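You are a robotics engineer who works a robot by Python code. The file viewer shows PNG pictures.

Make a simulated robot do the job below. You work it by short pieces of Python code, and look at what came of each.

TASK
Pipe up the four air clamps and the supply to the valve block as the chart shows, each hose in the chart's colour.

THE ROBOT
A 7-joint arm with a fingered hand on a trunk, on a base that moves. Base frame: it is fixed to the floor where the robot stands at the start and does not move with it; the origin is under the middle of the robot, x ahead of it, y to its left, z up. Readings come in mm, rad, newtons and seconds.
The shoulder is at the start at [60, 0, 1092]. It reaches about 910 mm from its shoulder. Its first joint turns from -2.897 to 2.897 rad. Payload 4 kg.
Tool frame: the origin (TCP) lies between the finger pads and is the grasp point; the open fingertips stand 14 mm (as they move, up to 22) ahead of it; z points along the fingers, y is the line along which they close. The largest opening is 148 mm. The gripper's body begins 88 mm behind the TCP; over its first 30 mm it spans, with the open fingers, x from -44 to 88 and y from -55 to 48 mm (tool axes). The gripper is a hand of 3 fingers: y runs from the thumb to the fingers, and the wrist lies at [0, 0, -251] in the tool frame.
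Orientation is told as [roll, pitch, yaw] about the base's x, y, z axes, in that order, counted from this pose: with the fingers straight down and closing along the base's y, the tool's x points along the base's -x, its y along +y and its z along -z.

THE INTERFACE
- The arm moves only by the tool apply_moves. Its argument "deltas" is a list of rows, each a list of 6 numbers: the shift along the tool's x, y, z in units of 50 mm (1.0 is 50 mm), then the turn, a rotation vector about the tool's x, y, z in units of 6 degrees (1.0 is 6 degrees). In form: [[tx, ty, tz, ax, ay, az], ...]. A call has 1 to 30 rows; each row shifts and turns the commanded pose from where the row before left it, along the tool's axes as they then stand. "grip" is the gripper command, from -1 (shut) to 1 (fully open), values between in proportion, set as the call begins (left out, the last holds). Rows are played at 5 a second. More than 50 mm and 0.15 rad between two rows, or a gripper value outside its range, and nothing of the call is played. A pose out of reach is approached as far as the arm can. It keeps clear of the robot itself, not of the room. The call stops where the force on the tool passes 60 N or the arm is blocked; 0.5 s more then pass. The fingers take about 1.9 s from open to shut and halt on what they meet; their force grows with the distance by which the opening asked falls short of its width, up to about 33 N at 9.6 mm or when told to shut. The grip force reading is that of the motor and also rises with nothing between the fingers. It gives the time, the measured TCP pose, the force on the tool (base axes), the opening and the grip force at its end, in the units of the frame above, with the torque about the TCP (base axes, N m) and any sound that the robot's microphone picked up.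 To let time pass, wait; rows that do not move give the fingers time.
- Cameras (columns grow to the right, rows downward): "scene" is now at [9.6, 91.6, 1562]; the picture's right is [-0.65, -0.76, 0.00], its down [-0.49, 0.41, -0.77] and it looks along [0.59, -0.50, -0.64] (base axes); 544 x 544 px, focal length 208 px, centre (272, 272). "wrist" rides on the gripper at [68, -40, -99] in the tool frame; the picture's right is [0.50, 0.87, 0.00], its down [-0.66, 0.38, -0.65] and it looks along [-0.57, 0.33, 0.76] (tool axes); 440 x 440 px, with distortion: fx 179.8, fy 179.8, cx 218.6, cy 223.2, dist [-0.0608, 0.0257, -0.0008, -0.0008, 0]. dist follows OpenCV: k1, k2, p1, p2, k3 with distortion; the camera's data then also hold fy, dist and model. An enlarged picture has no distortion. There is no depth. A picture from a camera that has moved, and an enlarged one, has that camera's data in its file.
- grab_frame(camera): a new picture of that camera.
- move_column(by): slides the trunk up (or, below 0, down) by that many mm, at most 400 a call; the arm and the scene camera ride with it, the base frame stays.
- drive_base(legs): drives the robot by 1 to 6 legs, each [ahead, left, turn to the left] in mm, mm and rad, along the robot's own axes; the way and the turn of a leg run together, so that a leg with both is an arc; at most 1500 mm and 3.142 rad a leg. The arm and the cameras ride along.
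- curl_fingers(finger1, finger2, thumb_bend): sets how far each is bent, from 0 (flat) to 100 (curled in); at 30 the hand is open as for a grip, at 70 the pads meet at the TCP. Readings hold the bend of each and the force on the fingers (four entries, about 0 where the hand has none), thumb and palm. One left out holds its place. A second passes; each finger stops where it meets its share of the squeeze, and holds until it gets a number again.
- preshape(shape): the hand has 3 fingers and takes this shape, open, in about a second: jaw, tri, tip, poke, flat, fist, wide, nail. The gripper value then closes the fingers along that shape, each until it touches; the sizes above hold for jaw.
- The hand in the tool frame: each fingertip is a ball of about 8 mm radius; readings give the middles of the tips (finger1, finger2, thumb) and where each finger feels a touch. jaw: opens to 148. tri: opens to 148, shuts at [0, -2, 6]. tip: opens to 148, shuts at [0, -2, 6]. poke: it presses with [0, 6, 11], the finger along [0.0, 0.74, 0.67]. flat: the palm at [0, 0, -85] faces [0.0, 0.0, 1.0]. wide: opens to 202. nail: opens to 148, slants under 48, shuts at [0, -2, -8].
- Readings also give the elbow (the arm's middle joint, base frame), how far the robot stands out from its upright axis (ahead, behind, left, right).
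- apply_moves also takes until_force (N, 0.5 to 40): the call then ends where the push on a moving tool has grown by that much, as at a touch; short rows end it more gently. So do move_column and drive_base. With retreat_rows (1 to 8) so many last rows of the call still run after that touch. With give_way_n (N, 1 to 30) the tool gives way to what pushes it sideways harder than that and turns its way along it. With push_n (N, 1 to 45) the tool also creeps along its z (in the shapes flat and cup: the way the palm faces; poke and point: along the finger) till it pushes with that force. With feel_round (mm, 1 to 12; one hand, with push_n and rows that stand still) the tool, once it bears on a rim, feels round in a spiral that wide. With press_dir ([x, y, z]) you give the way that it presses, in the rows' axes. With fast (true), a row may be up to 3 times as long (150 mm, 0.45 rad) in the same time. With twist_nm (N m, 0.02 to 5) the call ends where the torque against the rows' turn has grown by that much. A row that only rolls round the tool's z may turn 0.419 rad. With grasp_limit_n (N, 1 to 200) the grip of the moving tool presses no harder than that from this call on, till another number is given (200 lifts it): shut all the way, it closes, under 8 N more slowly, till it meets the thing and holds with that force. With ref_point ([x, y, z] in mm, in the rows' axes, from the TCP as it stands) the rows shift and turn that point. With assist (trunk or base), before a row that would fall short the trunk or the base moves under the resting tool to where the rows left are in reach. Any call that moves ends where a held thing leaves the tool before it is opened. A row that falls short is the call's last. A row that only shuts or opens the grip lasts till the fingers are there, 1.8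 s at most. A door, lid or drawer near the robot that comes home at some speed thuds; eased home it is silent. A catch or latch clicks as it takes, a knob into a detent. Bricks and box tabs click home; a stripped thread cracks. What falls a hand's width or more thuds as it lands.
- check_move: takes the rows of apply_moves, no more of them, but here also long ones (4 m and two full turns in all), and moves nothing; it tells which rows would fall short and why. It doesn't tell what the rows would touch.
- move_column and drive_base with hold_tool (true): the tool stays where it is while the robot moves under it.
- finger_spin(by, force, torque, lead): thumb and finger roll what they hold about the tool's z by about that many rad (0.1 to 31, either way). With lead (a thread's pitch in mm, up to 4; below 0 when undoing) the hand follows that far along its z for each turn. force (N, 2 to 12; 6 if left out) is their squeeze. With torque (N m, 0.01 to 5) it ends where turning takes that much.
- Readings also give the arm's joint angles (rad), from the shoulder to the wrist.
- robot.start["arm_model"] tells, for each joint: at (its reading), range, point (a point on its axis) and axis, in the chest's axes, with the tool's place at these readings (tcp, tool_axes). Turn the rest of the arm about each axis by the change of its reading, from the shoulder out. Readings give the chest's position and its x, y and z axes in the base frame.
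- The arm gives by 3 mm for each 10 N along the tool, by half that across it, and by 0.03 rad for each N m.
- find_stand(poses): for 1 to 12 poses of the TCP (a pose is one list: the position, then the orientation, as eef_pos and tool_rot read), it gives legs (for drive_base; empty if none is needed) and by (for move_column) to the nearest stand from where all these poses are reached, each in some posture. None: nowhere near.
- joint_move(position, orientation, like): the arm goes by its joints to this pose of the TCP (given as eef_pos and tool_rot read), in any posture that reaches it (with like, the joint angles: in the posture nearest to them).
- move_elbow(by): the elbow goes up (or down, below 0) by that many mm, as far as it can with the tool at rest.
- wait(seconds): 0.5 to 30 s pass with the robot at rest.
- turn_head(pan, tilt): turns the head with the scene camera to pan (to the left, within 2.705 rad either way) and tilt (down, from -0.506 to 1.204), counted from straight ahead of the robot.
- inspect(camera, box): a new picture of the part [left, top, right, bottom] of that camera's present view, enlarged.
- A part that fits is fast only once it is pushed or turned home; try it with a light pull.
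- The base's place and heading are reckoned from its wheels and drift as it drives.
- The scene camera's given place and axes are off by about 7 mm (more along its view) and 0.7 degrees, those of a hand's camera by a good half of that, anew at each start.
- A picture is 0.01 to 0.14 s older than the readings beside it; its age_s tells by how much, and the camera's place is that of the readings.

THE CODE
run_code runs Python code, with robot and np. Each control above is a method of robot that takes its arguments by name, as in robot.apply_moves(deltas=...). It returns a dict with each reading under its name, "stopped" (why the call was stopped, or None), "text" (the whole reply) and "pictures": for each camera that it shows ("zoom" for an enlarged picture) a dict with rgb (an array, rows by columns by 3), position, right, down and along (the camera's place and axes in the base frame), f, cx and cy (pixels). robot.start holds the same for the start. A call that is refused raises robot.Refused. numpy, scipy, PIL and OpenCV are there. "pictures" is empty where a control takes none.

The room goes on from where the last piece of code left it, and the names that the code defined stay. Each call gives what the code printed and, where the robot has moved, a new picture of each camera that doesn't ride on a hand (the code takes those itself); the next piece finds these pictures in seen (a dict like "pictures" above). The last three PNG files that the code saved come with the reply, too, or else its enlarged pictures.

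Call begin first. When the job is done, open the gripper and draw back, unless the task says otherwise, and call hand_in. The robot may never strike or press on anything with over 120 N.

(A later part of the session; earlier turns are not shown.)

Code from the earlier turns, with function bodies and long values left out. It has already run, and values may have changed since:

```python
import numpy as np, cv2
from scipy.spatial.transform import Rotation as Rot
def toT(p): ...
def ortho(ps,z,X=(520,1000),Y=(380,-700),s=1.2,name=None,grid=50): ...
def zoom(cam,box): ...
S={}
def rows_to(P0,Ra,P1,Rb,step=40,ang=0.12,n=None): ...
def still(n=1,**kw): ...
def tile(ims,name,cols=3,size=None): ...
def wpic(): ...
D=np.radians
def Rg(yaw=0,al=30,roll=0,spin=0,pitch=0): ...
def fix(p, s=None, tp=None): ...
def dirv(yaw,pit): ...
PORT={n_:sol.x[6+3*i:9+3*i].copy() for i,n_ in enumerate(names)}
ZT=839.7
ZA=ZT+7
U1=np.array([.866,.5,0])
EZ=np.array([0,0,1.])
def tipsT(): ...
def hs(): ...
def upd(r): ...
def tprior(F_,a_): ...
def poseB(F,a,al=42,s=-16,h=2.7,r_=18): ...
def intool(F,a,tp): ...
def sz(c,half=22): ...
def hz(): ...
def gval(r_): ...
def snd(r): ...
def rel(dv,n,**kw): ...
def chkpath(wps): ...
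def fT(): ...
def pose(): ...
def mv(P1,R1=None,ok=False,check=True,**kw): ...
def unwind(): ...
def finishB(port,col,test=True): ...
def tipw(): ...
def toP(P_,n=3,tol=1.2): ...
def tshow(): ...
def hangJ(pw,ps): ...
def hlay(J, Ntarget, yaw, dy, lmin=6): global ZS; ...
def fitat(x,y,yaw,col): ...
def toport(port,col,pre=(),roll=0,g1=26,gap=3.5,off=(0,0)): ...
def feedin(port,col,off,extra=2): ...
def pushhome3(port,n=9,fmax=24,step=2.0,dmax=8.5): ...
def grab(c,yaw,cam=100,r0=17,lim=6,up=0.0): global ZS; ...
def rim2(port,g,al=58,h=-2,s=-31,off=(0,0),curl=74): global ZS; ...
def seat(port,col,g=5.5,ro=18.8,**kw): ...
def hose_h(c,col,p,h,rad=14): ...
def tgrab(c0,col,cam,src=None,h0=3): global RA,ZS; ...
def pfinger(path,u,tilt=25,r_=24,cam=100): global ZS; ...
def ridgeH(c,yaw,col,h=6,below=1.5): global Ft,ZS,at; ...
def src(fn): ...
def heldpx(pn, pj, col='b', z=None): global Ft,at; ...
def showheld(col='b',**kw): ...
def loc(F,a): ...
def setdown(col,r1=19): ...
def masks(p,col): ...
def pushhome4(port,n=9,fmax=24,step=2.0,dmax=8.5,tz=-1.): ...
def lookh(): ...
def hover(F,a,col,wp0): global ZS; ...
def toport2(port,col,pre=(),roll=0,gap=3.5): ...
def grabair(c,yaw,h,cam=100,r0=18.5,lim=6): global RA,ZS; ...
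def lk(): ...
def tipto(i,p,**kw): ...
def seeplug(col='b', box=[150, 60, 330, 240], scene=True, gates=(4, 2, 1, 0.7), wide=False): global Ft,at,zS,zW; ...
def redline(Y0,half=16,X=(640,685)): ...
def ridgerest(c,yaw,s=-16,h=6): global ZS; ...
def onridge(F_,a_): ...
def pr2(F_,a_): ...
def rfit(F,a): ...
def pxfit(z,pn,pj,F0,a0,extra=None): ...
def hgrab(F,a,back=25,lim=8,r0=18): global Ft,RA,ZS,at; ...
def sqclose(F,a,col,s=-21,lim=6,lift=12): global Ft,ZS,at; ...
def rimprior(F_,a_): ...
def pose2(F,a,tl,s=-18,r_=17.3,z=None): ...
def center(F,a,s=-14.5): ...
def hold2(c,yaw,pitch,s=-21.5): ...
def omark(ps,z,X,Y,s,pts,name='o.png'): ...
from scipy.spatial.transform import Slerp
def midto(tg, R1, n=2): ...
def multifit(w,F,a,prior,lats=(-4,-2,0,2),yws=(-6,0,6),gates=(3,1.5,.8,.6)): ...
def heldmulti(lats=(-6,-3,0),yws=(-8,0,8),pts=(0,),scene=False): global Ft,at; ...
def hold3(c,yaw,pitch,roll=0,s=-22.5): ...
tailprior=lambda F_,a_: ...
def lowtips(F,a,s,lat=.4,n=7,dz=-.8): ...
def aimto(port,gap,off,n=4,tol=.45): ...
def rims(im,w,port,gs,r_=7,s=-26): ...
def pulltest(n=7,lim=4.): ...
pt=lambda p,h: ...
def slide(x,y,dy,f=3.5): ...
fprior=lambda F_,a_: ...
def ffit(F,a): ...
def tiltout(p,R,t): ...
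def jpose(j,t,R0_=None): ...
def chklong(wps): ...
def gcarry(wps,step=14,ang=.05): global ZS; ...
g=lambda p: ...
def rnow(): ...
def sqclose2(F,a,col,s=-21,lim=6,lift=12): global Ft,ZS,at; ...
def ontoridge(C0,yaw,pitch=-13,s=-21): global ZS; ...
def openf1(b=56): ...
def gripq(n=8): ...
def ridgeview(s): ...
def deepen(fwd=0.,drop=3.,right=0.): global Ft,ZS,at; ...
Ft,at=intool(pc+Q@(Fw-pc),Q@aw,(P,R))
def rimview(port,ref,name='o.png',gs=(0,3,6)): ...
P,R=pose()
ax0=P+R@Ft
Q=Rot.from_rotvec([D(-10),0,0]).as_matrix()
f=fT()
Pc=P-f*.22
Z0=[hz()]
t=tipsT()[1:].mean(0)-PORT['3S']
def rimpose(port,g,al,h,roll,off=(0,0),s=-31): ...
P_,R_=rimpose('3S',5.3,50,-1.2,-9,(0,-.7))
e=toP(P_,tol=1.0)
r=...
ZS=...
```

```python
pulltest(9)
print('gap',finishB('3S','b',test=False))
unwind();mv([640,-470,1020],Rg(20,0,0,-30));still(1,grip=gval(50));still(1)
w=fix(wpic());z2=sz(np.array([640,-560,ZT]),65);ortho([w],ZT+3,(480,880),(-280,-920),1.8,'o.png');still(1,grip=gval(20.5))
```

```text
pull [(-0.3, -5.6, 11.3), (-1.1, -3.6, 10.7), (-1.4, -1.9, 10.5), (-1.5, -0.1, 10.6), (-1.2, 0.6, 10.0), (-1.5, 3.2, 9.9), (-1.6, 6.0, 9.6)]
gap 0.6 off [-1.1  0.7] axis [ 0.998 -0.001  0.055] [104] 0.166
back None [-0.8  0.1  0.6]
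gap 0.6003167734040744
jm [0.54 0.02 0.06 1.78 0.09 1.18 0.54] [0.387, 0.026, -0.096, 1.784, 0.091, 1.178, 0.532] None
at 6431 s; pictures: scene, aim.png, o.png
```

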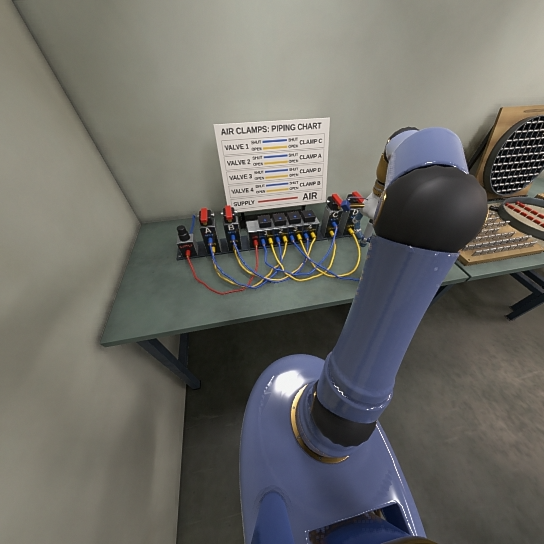

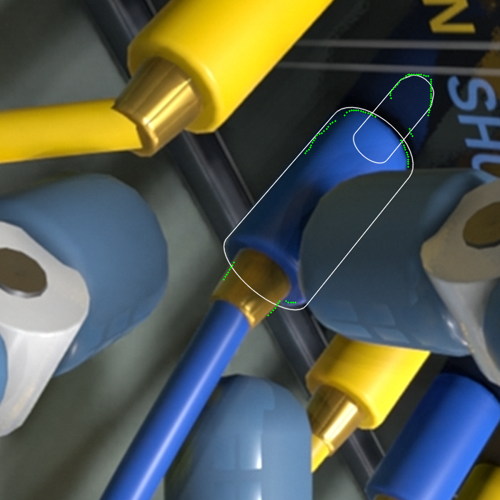

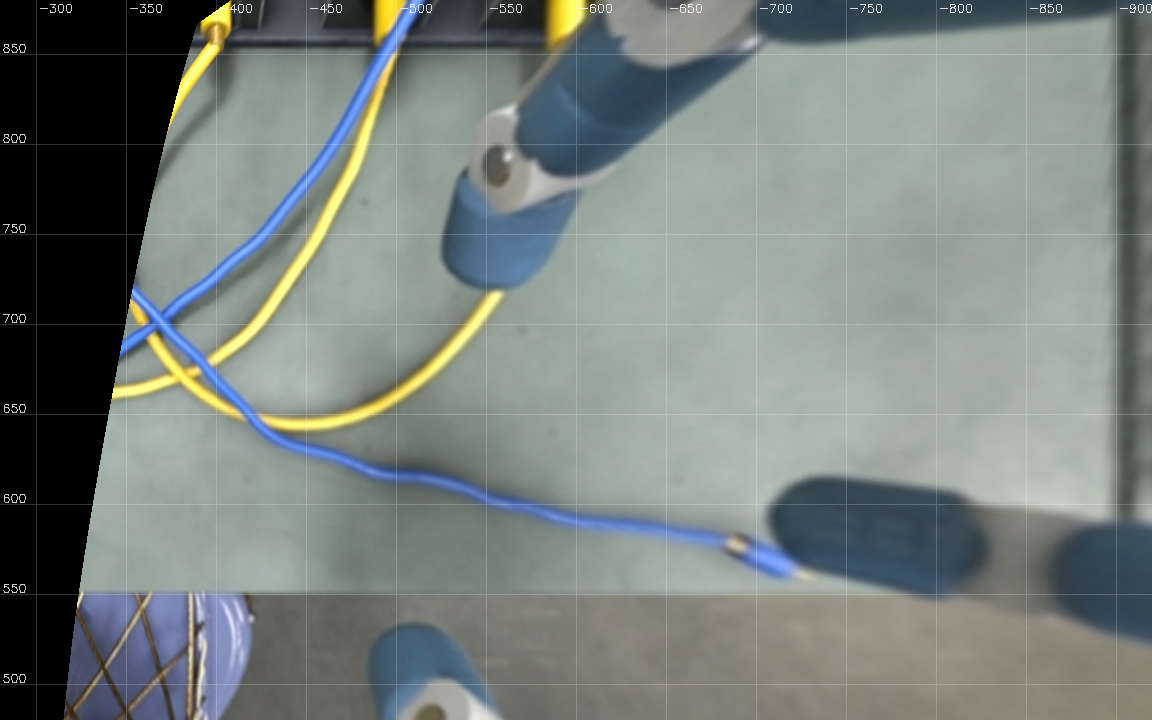

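```python
AL=44;F=np.array([563.,-718,ZA+1.5]);a=dirv(D(-113),0)
P_,R_=poseB(F,a,AL,s=-21,h=2,r_=17.3)
wp=[([630,-580,1000],Rg(-45,10,0,-30)),([600,-660,960],Rg(-95,28,0,-30)),(P_+[0,0,45],R_)]
t=chkpath(wp+[(P_+[0,0,-2],R_)]);print(t)
if t.startswith('every'):
    for p_,r_ in wp: mv(p_,r_)
    still(2);print(S['joint angles']);w=hz()
    tprior2=lambda F_,a_:np.r_[(F_[2]-ZA-1.5)/.2,a_[2]/.005]
    w2=fix(zoom('wrist',[120,80,320,280]));omark([w2],ZA+1.5,(530,620),(-640,-770),6,[(F,(255,0,0)),(F-26*a,(255,0,0))])
```

```text
every row is in reach
[0.066, 0.775, -0.897, 1.632, -0.227, 0.7, 2.464]
at 6437 s; pictures: scene, o.png
```

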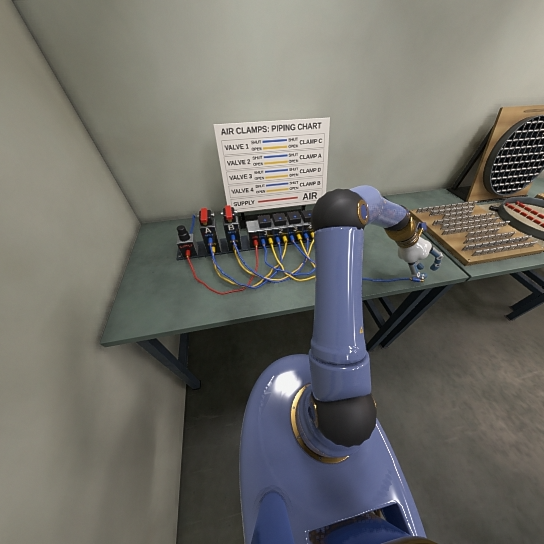

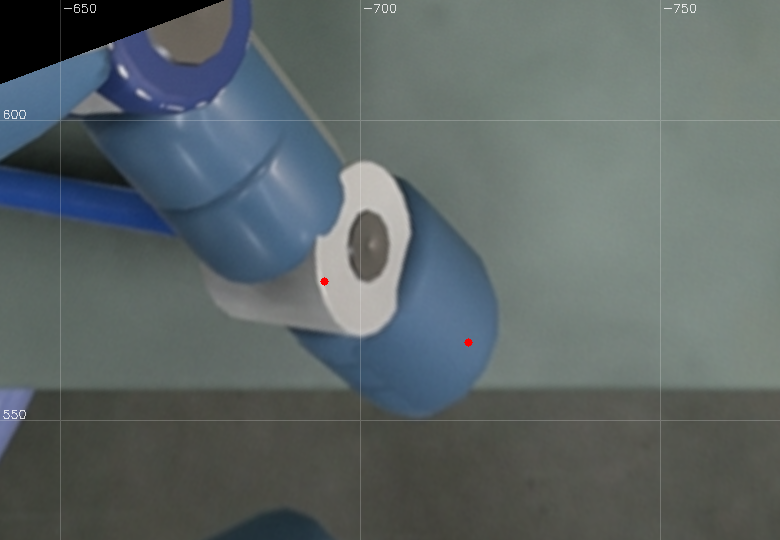

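```python
z3=sz(F-12*a,16);Fn,an,inf=multifit(z3,F-[0,0,1.5],a,tprior,lats=(-4,0,4),yws=(-8,0,8),gates=(4,2,1,.7));i0=inf['ims'][0]
F,a=Fn+[0,0,1.5],an;P_,R_=poseB(F,a,AL,s=-21,h=2,r_=17.3);mv(P_+[0,0,17],R_,step=5,until_force=3);still(2)
w=hz();Fn,an,inf=multifit(w,F,a,tprior2,lats=(-4,0,4),yws=(-6,0,6))
tile([i0,inf['ims'][0]],'t.png',2,600)
```

```text
[ 569.5 -712.7  846.7] -115.3 0.0 [187] 0.158 [[6.1, -3.4, 67.2], [-14.4, -22.2, 47.1], [-16.4, 12.3, 46.4]] [74.2 54.1 53.4]
[ 568.9 -709.6  848.2] -115.5 0.0 [140] 0.131 [[4.2, 2.1, 39.0], [-16.9, -16.2, 19.0], [-17.7, 18.3, 18.0]] [47.5 27.5 26.5]
at 6439 s; pictures: scene, t.png
```

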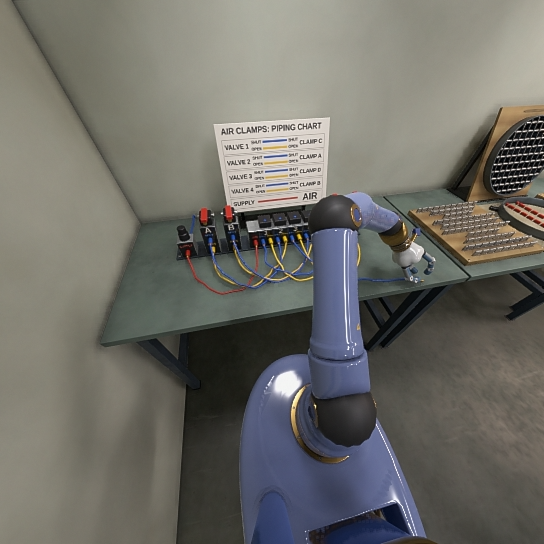

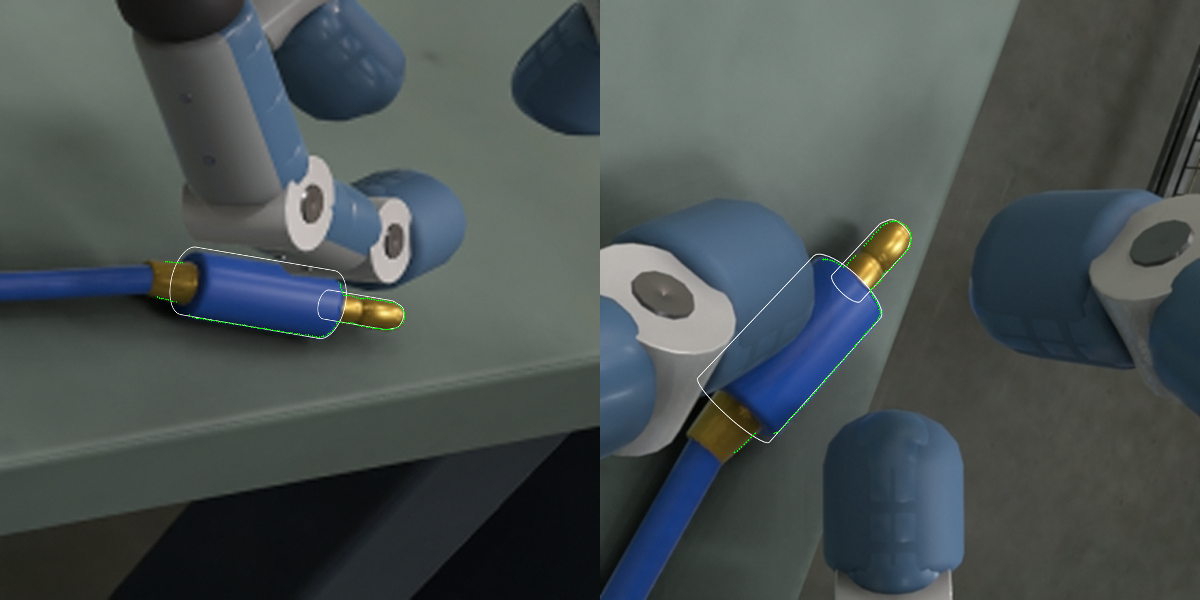

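```python
F,a=Fn,an;sqclose2(F,a,'b'); showheld('b',gates=(3,1.5,.8,.6),sa=.15);gripq(5)
```

```text
[16.6 17.2 16.7]
down 8 [0.0, 0.3, 0.1, 0.1, 1.3, 0.0] [[-3.5, 1.6, 17.2], [-22.4, -14.3, -1.5], [-22.4, 15.4, -0.1]] [ 0.2 -0.7  0.8]
closed [0.1, 1.8, 0.1, 0.0, 1.8, 0.0] [[-8.1, 0.3, 15.5], [-21.1, -12.0, 0.9], [-21.8, 14.5, 1.7]] [-0.6  0.3  0. ]
pressed [0.0, 2.2, 0.0, 0.0, 3.0, 0.0] [[-10.2, -0.6, 16.7], [-23.3, -13.0, 2.1], [-24.0, 13.6, 2.9]] [-0.1 -0.2  1. ]
up [0.0, 2.0, 0.1, 0.1, 2.0, 0.0] [69.0, 67.0, 66.0]
held [0.1, 4.6, 0.0, 0.0, 4.5, 0.0] [71.0, 67.0, 67.0]
contacts s [-19.8 -20.5] Ft [ 4.3  3.7 22.5] axis [ 0.988 -0.013  0.152] tilt to z 45.8 [94] 0.158
F [ 569.  -710.   860.7] yaw -116.2 pitch -0.5 [[-12.7, 0.6, 14.5], [-20.2, -11.9, 3.8], [-20.7, 13.2, 3.2]] [0.1, 4.6, 0.0, 0.0, 4.5, 0.0]
sep 25.2 normals up [-20.3 -13.7] fwd [0.9 1.9] [4.6 4.6 4.6 4.6 4.6] [[-11.6, 7.9, 5.3], [0.1, -14.4, 6.1]]
at 6458 s; pictures: scene, t.png, o.png
```

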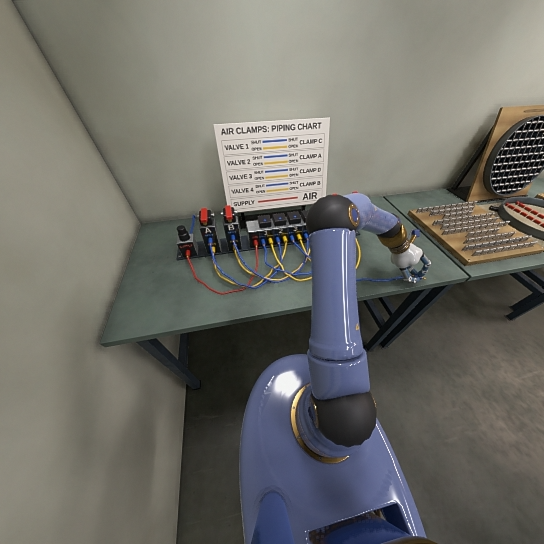

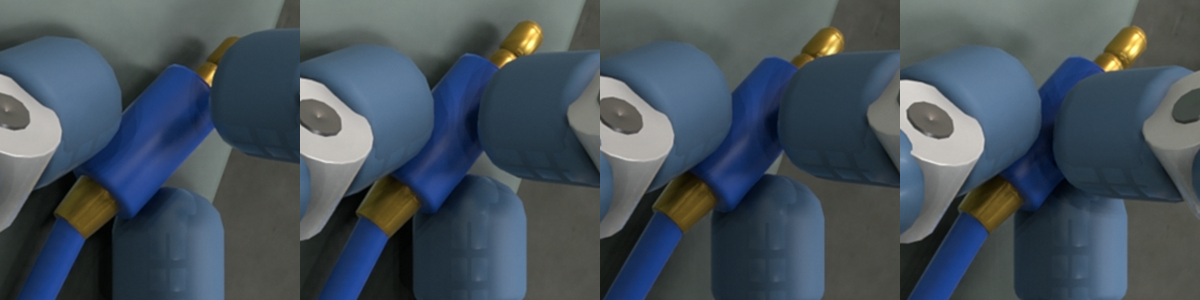

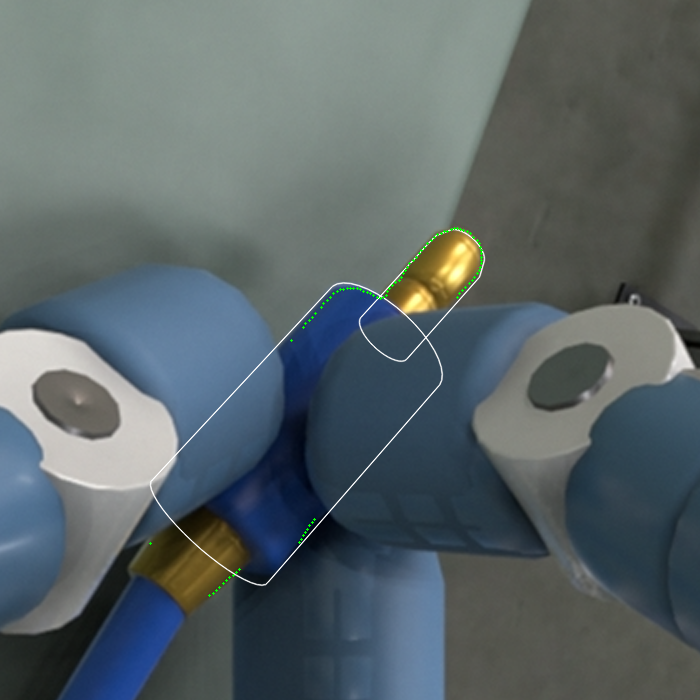

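```python
wps=[hold3((578,-688,ZT+38),-112,0,s=-21),hold3((566,-678,ZT+38),-87,0,s=-21),hold3((555,-672,ZT+19),-87,0,s=-21)]
t=chkpath(wps+[hold3((552,-672,ZT+4),-87,0,roll=20,s=-21)]);print(t)
for P1,R1 in wps: mv(P1,R1,step=6,ang=.05)
still(1);print(S['finger forces'],S['bend'],S['joint angles']);P,R=pose();Fw=P+R@Ft;aw=R@at;print((Fw-21*aw).round(1))
w2=fix(zoom('wrist',[110,80,330,300]))
omark([w2],ZT-1.2,(510,610),(-610,-760),6,[(Fw,(255,0,0)),(Fw-21*aw,(0,255,0)),(Fw-26*aw,(255,0,0))]+[(t,(255,255,255)) for t in tipsT()])
```

```text
every row is in reach
[0.0, 2.7, 0.0, 0.0, 2.8, 0.0] [70.0, 66.0, 67.0] [-0.023, 0.614, -0.951, 2.073, -0.387, 0.096, 2.253]
[ 554.6 -671.2  861.3]
at 6462 s; pictures: scene, o.png
```

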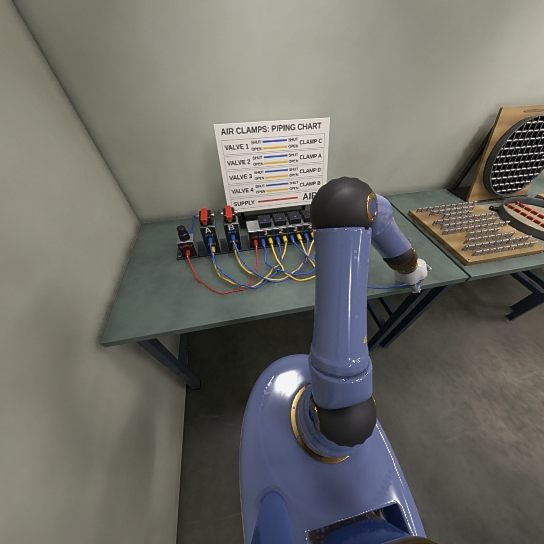

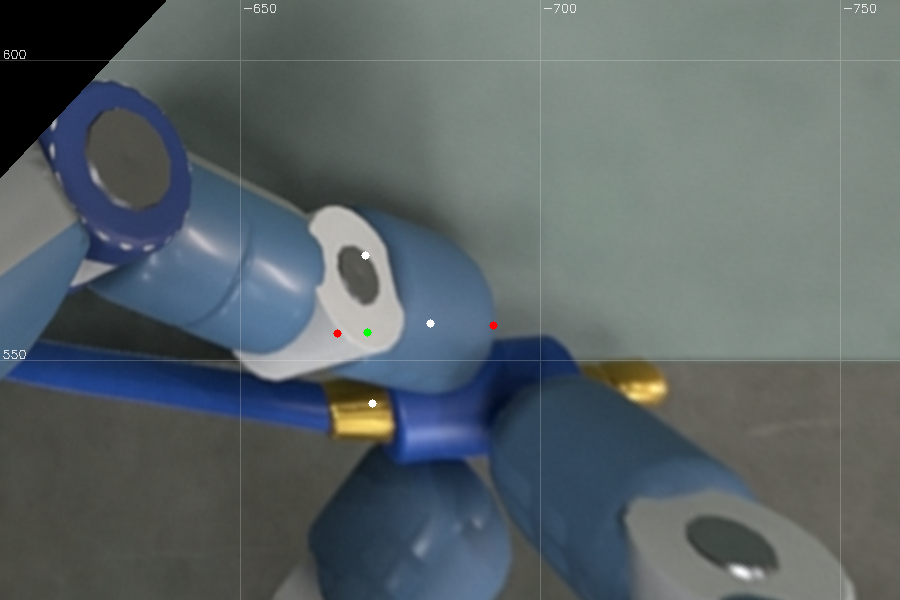

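```python
def mid(): return tipsT()[1:].mean(0)
mv(*hold3((553.8,-672,ZT+12),-82,0,s=-21),step=3,ang=.035);still(1)
for i in range(9):
    e=np.array([553.8,-672])-mid()[:2];rel([np.clip(e[0]*.55,-1,1),np.clip(e[1]*.4,-.8,.8),-1.3],2);still(1);print((tipsT()[1:]-[0,0,ZT]).round(1).tolist(),fT(),S['finger forces'])
    if fT()[2]>1.5 or tipsT()[2,2]-ZT<8.6 or S['finger forces'][4]>4.2 or S['finger forces'][0]>1: break
heldmulti(lats=(0,),yws=(0,));print(S['joint angles'])
```

```text
[[540.2, -674.4, 11.5], [564.6, -671.1, 12.4]] [1.  0.7 1.1] [0.0, 2.5, 0.1, 0.0, 2.7, 0.0]
[[541.7, -673.3, 10.2], [566.1, -670.0, 11.1]] [0.6 1.  0.1] [0.0, 2.6, 0.0, 0.1, 2.7, 0.0]
[[541.7, -673.3, 10.0], [566.1, -670.0, 10.9]] [-1.5  1.1 -0.4] [0.0, 2.5, 0.0, 0.0, 2.5, 0.0]
[[543.1, -673.5, 9.7], [567.0, -669.7, 10.6]] [0.2 0.1 4. ] [2.7, 4.9, 0.0, 0.1, 5.4, 0.1]
[ 558.  -693.   846.6] yaw -81.2 pitch 0.5 [86] 0.15 tips [[-12.5, 0.3, 14.8], [-21.5, -11.8, 3.0], [-21.6, 12.5, 3.8]] touch [[-6.8, -0.5, 7.0], [-19.7, -6.2, 2.1], [-22.0, 6.7, 1.9]] AL 43.4 [2.7, 4.9, 0.0, 0.1, 5.4, 0.1]
[0.03, 0.614, -0.913, 2.11, -0.415, -0.007, 2.208]
at 6468 s; pictures: scene, o.png
```

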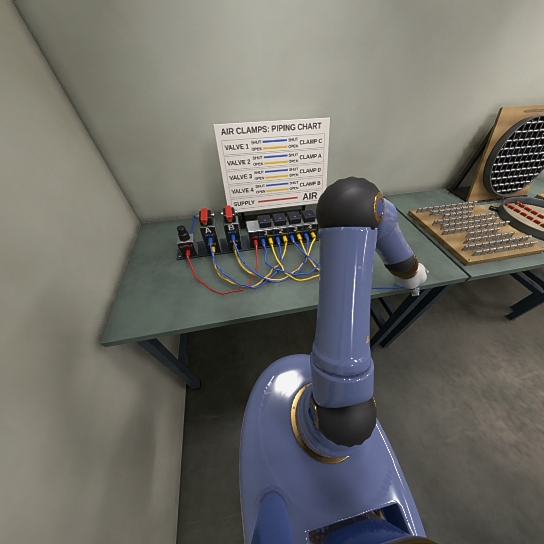

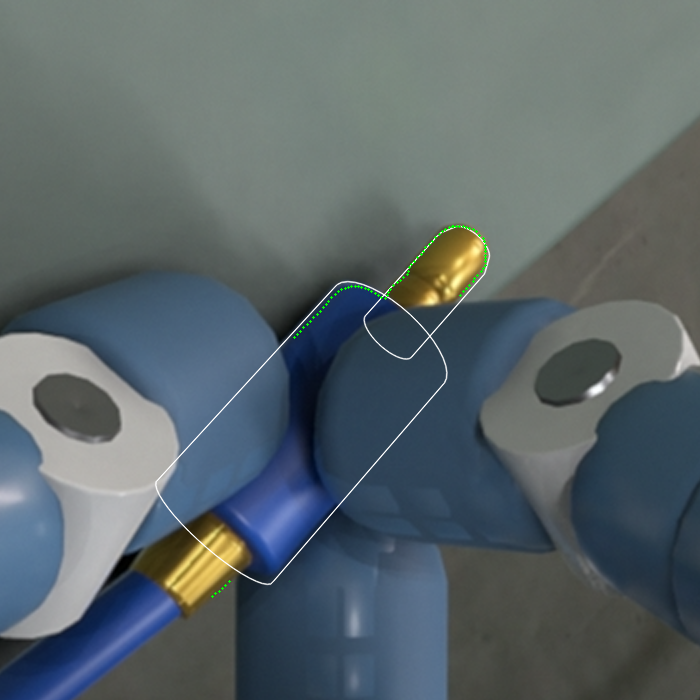

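```python
P,R=pose();aw=dirv(D(-81.5),0);n_=np.array([-aw[1],aw[0],0]);m0=mid();A0=np.r_[m0[:2],ZT+5.8]-[.3,0,0]
Rt=Rot.from_rotvec(aw*D(21)).as_matrix()@Rg(-81.5,46,0,-30);mt=A0+n_*.9+[0,0,-2.9]-aw*.8
mloc=-16.8/2*U1+6*EZ;Pt=mt-Rt@mloc
t=robot.check_move(deltas=rows_to(P,R,Pt,Rt,2,.03))['text'].split('\n')[0];print(t)
if t.startswith('every'):
    rel([0,0,1.0],1);upd(robot.curl_fingers(finger1=63,finger2=65.4,thumb_bend=65.4));print(S['bend'],S['finger forces'],(tipsT()-A0).round(1).tolist(),fT());ZS=[hz()]
    P,R=pose();sl=Slerp([0,1],Rot.from_matrix([R,Rt]));m0=mid()
    for u in (.33,.66,1):
        midto(m0+(mt-m0)*u,sl(u).as_matrix());print((tipsT()[1:]-A0).round(1).tolist(),S['finger forces'],fT(),S['joint angles']);ZS.append(hz())
    tile([z_['rgb'] for z_ in ZS],'t.png',4,330)
```

```text
every row is in reach
[68.0, 66.0, 65.0] [0.1, 0.6, 0.1, 0.1, 1.0, 0.0] [[2.6, -13.6, 19.7], [-13.5, -1.6, 3.2], [13.6, 3.2, 3.4]] [-0.   0.3  0.2]
STOP stopped in row 3: the held thing left the tool; the commanded pose is now the measured one
[[-16.0, -1.2, 3.6], [12.7, 3.5, 4.7]] [0.0, 0.5, 0.0, 0.0, 0.7, 0.0] [0.5 0.7 0.7] [0.024, 0.614, -0.925, 2.129, -0.403, -0.047, 2.211]
STOP stopped in row 5: the held thing left the tool; the commanded pose is now the measured one
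[[-16.0, -2.6, 2.2], [11.0, 2.7, 4.7]] [0.1, 0.8, 0.1, 0.0, 1.9, 0.0] [1.2 0.8 1.4] [0.049, 0.599, -0.913, 2.155, -0.389, -0.106, 2.215]
STOP stopped in row 8: the held thing left the tool; the commanded pose is now the measured one
[[-12.8, -0.3, -3.4], [13.6, 4.2, 4.5]] [0.1, 0.9, 0.1, 0.1, 2.9, 0.0] [-0.1 -0.   2.3] [0.105, 0.576, -0.878, 2.201, -0.367, -0.232, 2.231]
at 6478 s; pictures: scene, t.png
```

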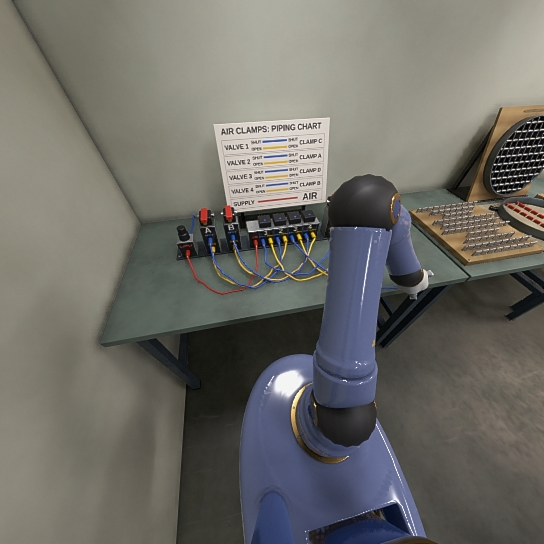

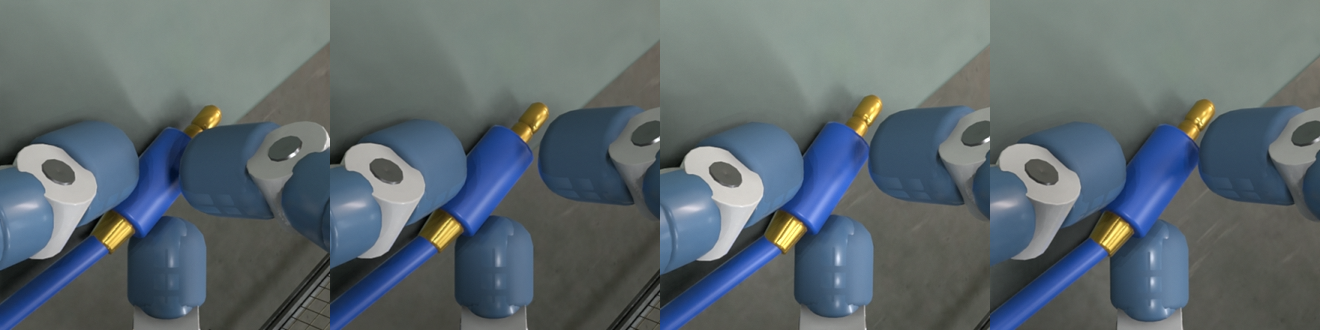

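```python
import inspect as _ins
r=still(1)
print(hs())
print(pose())
print(S.keys() if hasattr(S,'keys') else type(S))
print(A0,aw,Rt,mt,AL)
```

```text
bend [64.0, 66.0, 66.0] ff [0.1, 1.6, 0.1, 0.1, 4.2, 0.0] gf 3.1 tips [[18.2, 10.3, 3.6], [-12.0, 10.1, 5.5], [-0.4, -14.4, 4.7]] touch [None, [-10.0, 3.9, 5.0], [-3.9, -13.4, 11.3]]
None
(array([ 553.924, -672.367,  855.9  ]), array([[ 0.441, -0.86 ,  0.255],
       [-0.551, -0.484, -0.679],
       [ 0.708,  0.159, -0.688]]))
dict_keys(['stopped', 'text', 'time', 'eef_pos', 'tool_rot', 'force', 'mean force', 'moment', 'gripper_width', 'grasp_force', 'shape', 'bend', 'finger forces', 'fingertips', 'touch', 'joint angles', 'elbow', "joints allow a turn about the tool's z of", 'trunk travel left (down, up)', 'robot x, y, heading', 'stands out', 'chest position', 'chest axes', 'head pan, tilt'])
[ 554.766 -671.581  845.5  ] [ 0.148 -0.989  0.   ] [[ 0.33  -0.876  0.353]
 [-0.559 -0.482 -0.675]
 [ 0.761  0.025 -0.649]] [ 555.538 -670.657  842.6  ] 44
at 6478 s; pictures: scene
```

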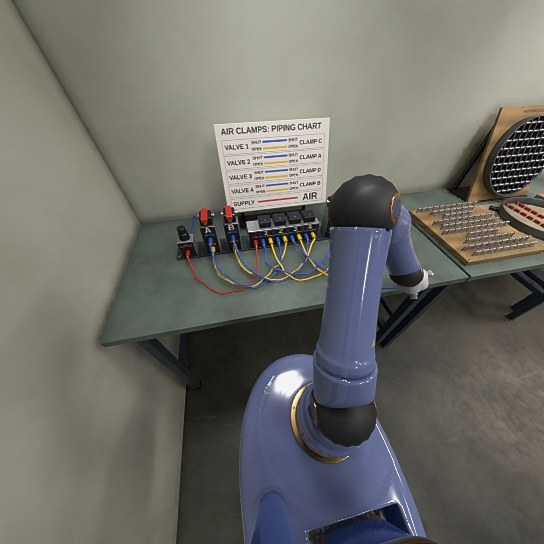

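```python
w=wpic()
from PIL import Image
Image.fromarray(w['rgb']).resize((880,880)).save('w.png')
print(w.keys())
print(tipsT())
print(S['force'],S['joint angles'])
import os
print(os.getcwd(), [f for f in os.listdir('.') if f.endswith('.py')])
```

```text
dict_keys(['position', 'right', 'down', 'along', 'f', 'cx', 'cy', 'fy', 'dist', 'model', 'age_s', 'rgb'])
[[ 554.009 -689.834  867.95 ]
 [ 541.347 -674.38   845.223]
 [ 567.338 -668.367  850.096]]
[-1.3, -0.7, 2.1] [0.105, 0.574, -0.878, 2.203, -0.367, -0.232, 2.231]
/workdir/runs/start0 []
at 6480 s; pictures: w.png
```

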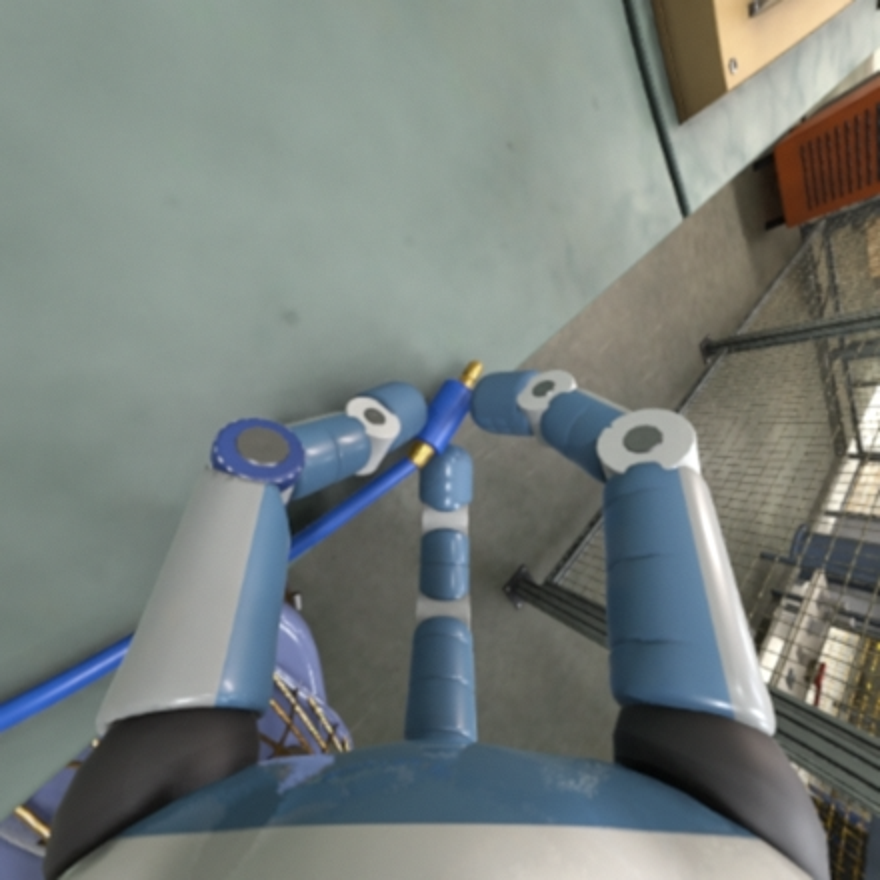

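```python
P,R=pose()
th=tipsT()[2]
Rr=Rot.from_rotvec(np.radians(7)*aw).as_matrix()
P1=th+Rr@(P-th); R1=Rr@R
try:
    r=mv(P1,R1)
except Exception as e: print('E',e)
print(S['stopped']); hs(); print(tipsT()); print(S['force'],S['joint angles'])
print(pose()[0]-P1, np.degrees(Rot.from_matrix(pose()[1]@R1.T).magnitude()))
w=wpic(); Image.fromarray(w['rgb']).resize((880,880)).save('w.png')
```

```text
None
bend [64.0, 65.0, 66.0] ff [0.0, 3.0, 0.0, 0.0, 1.2, 0.0] gf 1.8 tips [[18.2, 10.3, 3.6], [-14.2, 10.7, 5.4], [-0.2, -15.5, 4.9]] touch [None, [-14.8, 4.0, 13.1], [-3.6, -14.8, 12.4]]
[[ 550.623 -690.535  865.479]
 [ 539.4   -673.66   840.133]
 [ 567.069 -668.513  849.653]]
[-3.5, 0.5, 2.1] [0.197, 0.545, -0.812, 2.244, -0.377, -0.356, 2.265]
[-1.362 -0.412 -0.368] 0.1652721276787353
at 6481 s; pictures: scene, w.png
```

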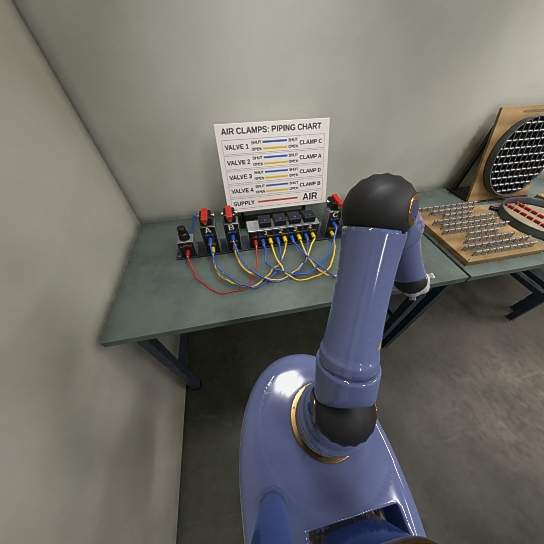

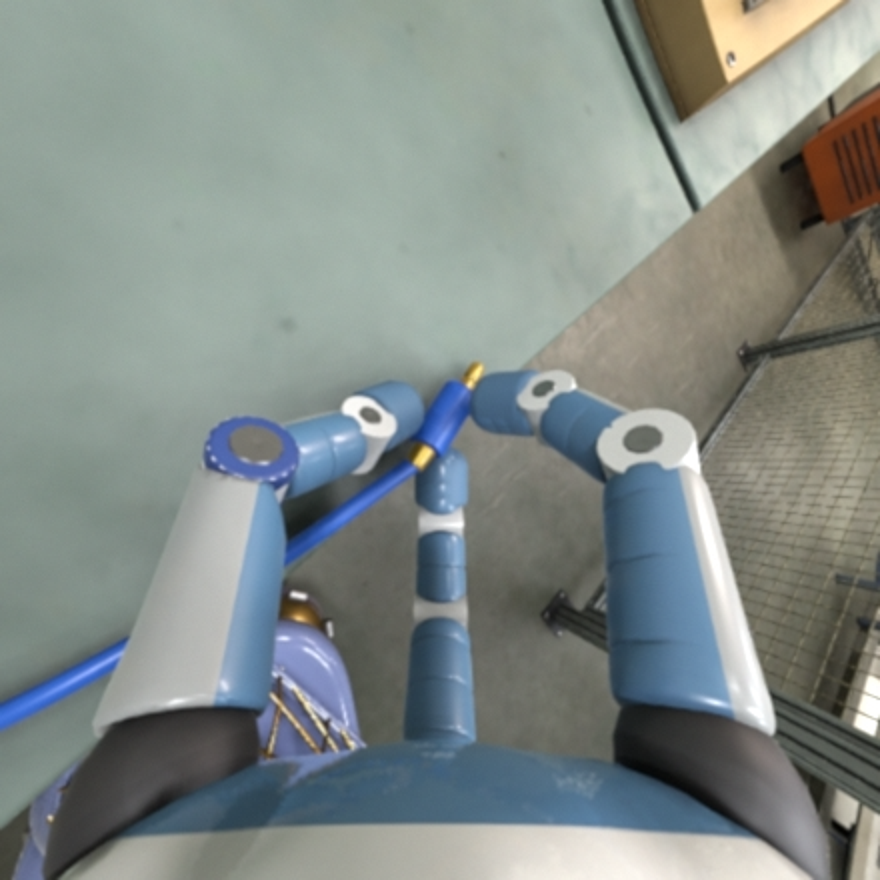

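```python
r=still(1,grip=gval(13),grasp_limit_n=5)
print(S['stopped']); hs(); print(tipsT()); print(S['force'])
r=still(3)
print(S['stopped']); hs(); print(tipsT()); print(S['force'])
w=wpic(); Image.fromarray(w['rgb']).resize((880,880)).save('w.png')
```

```text
None
bend [66.0, 65.0, 67.0] ff [0.0, 4.3, 0.1, 0.1, 2.6, 0.0] gf 4.9 tips [[14.6, 8.1, 4.0], [-14.2, 10.7, 5.4], [-0.2, -11.6, 5.9]] touch [None, [-12.6, 5.0, 10.0], [-3.5, -8.9, 10.0]]
[[ 551.714 -687.39   862.18 ]
 [ 539.678 -673.29   839.944]
 [ 564.283 -670.711  848.969]]
[-1.7, 2.2, -0.3]
None
bend [65.0, 65.0, 67.0] ff [0.0, 3.5, 0.1, 0.1, 2.6, 0.1] gf 3.0 tips [[15.3, 8.9, 4.6], [-14.2, 10.7, 5.4], [-0.2, -11.6, 5.9]] touch [None, [-11.0, 4.6, 8.1], [-3.0, -6.7, 5.6]]
[[ 550.939 -689.437  862.44 ]
 [ 539.196 -674.149  840.023]
 [ 563.788 -671.581  849.089]]
[-1.1, 0.9, 1.2]
at 6483 s; pictures: scene, w.png
```

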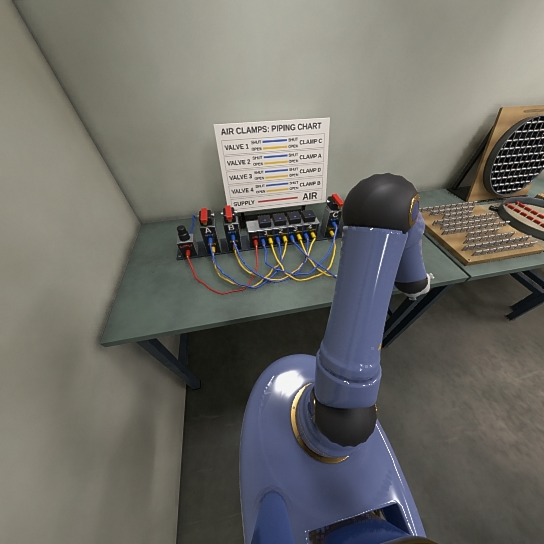

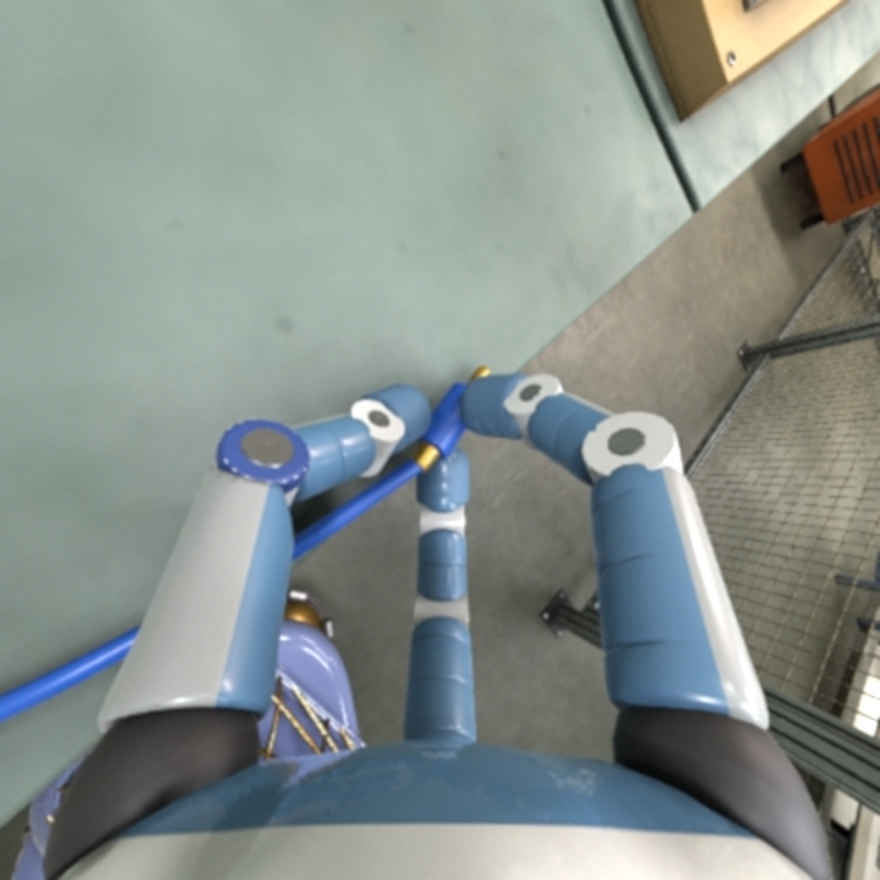

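```python
A1=np.array([551.8,-672.3,846.7])
Ft,at=intool(A1+21*aw,aw,pose())
r=rel([0,0,12],4)
print(S['stopped']); hs(); print(tipsT()); print(S['force'])
if S['stopped'] is None and S['finger forces'][1]>0.8:
    r=rel([25,0,4],4)
    print(S['stopped']); hs(); print(tipsT()); print(S['force'],S['joint angles'])
w=wpic(); Image.fromarray(w['rgb']).resize((880,880)).save('w.png')
```

```text
None
bend [65.0, 65.0, 67.0] ff [0.0, 2.6, 0.1, 0.1, 2.4, 0.1] gf 2.9 tips [[15.3, 8.9, 4.6], [-14.2, 10.7, 5.4], [-0.2, -11.6, 5.9]] touch [None, [-10.8, 4.5, 4.6], [-2.0, -5.9, 5.3]]
[[ 552.658 -688.292  873.14 ]
 [ 540.885 -673.027  850.723]
 [ 565.471 -670.411  859.789]]
[0.2, -0.7, -0.4]
None
bend [65.0, 65.0, 67.0] ff [0.0, 2.5, 0.0, 0.1, 2.2, 0.0] gf 2.7 tips [[15.3, 8.9, 4.6], [-14.2, 10.7, 5.4], [-0.2, -11.6, 5.9]] touch [None, [-10.1, 5.1, 3.5], [-1.8, -5.7, 5.2]]
[[ 577.538 -687.648  878.04 ]
 [ 565.796 -672.359  855.623]
 [ 590.388 -669.792  864.689]]
[0.5, 0.4, 0.3] [0.168, 0.522, -0.796, 2.18, -0.354, -0.257, 2.262]
at 6485 s; pictures: scene, w.png
```

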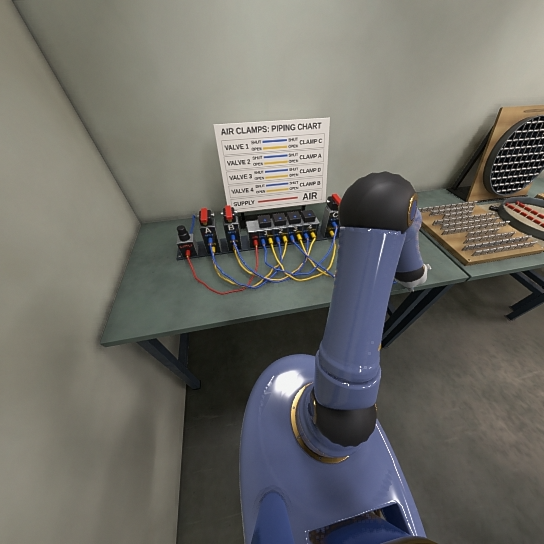

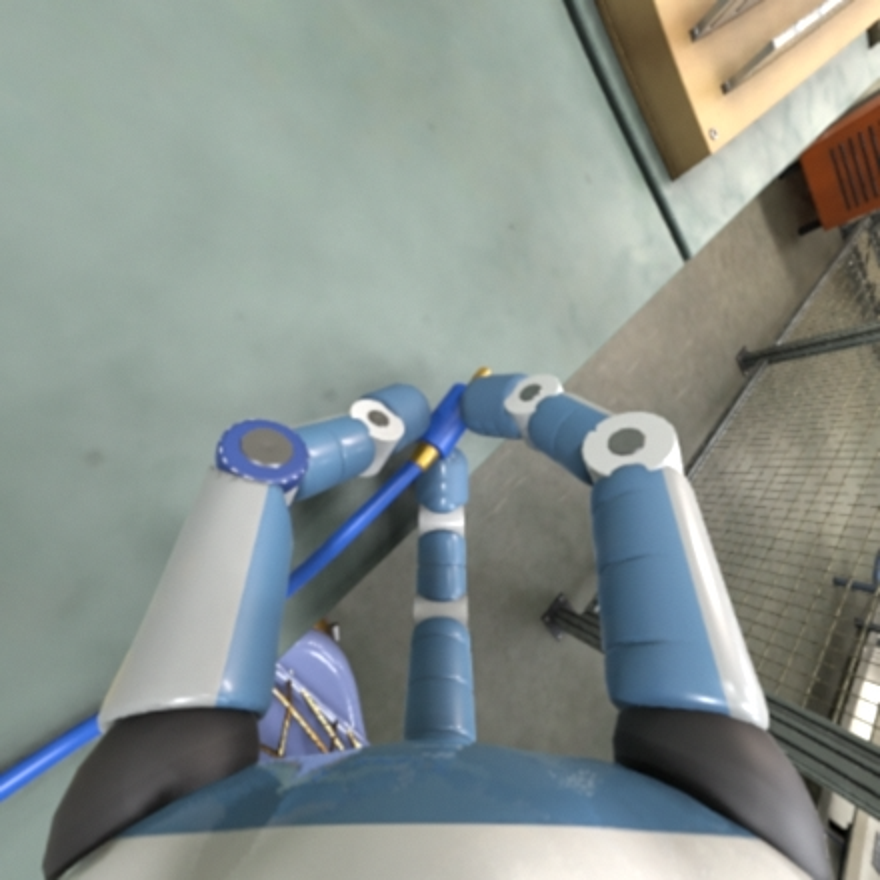

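```python
r=rel([25,5,4],4)
print(S['stopped']); hs(); print(S['force'],S['joint angles'])
openf1()
hs()
out=heldmulti()
print(out)
print(gripq())
w=wpic(); Image.fromarray(w['rgb']).resize((880,880)).save('w.png')
```

```text
None
bend [65.0, 65.0, 67.0] ff [0.0, 2.5, 0.0, 0.0, 2.4, 0.0] gf 3.3 tips [[15.3, 8.9, 4.6], [-14.2, 10.7, 5.4], [-0.2, -11.6, 5.9]] touch [None, [-10.1, 4.9, 4.5], [-2.0, -5.9, 4.8]]
[0.5, -0.6, 0.6] [0.122, 0.541, -0.794, 2.131, -0.311, -0.202, 2.265]
bend [54.0, 65.0, 67.0] ff [0.0, 2.3, 0.0, 0.0, 2.2, 0.0] gf 2.7 tips [[33.5, 18.7, 5.3], [-14.2, 10.7, 5.4], [-0.2, -11.6, 5.9]] touch [None, [-10.1, 5.8, 4.5], [-1.9, -6.3, 5.1]]
[ 605.4 -691.   867.4] yaw -79.9 pitch 0.1 [182] 0.168 tips [[6.3, -7.9, 28.7], [-25.7, -12.1, -7.3], [-23.9, 12.5, 1.8]] touch [[-25.0, -6.0, -3.7], [-23.4, 7.6, 1.5]] AL 45.7 [0.0, 2.3, 0.0, 0.0, 2.2, 0.0]
None
sep 26.3 normals up [11.  17.1] fwd [-5.8  6.8] [2.4 2.4 2.4 2.4 2.3 2.2 2.4 2.4] [[-14.2, 10.7, 5.4], [-0.2, -11.6, 5.9]]
None
at 6491 s; pictures: scene, o.png, w.png
```

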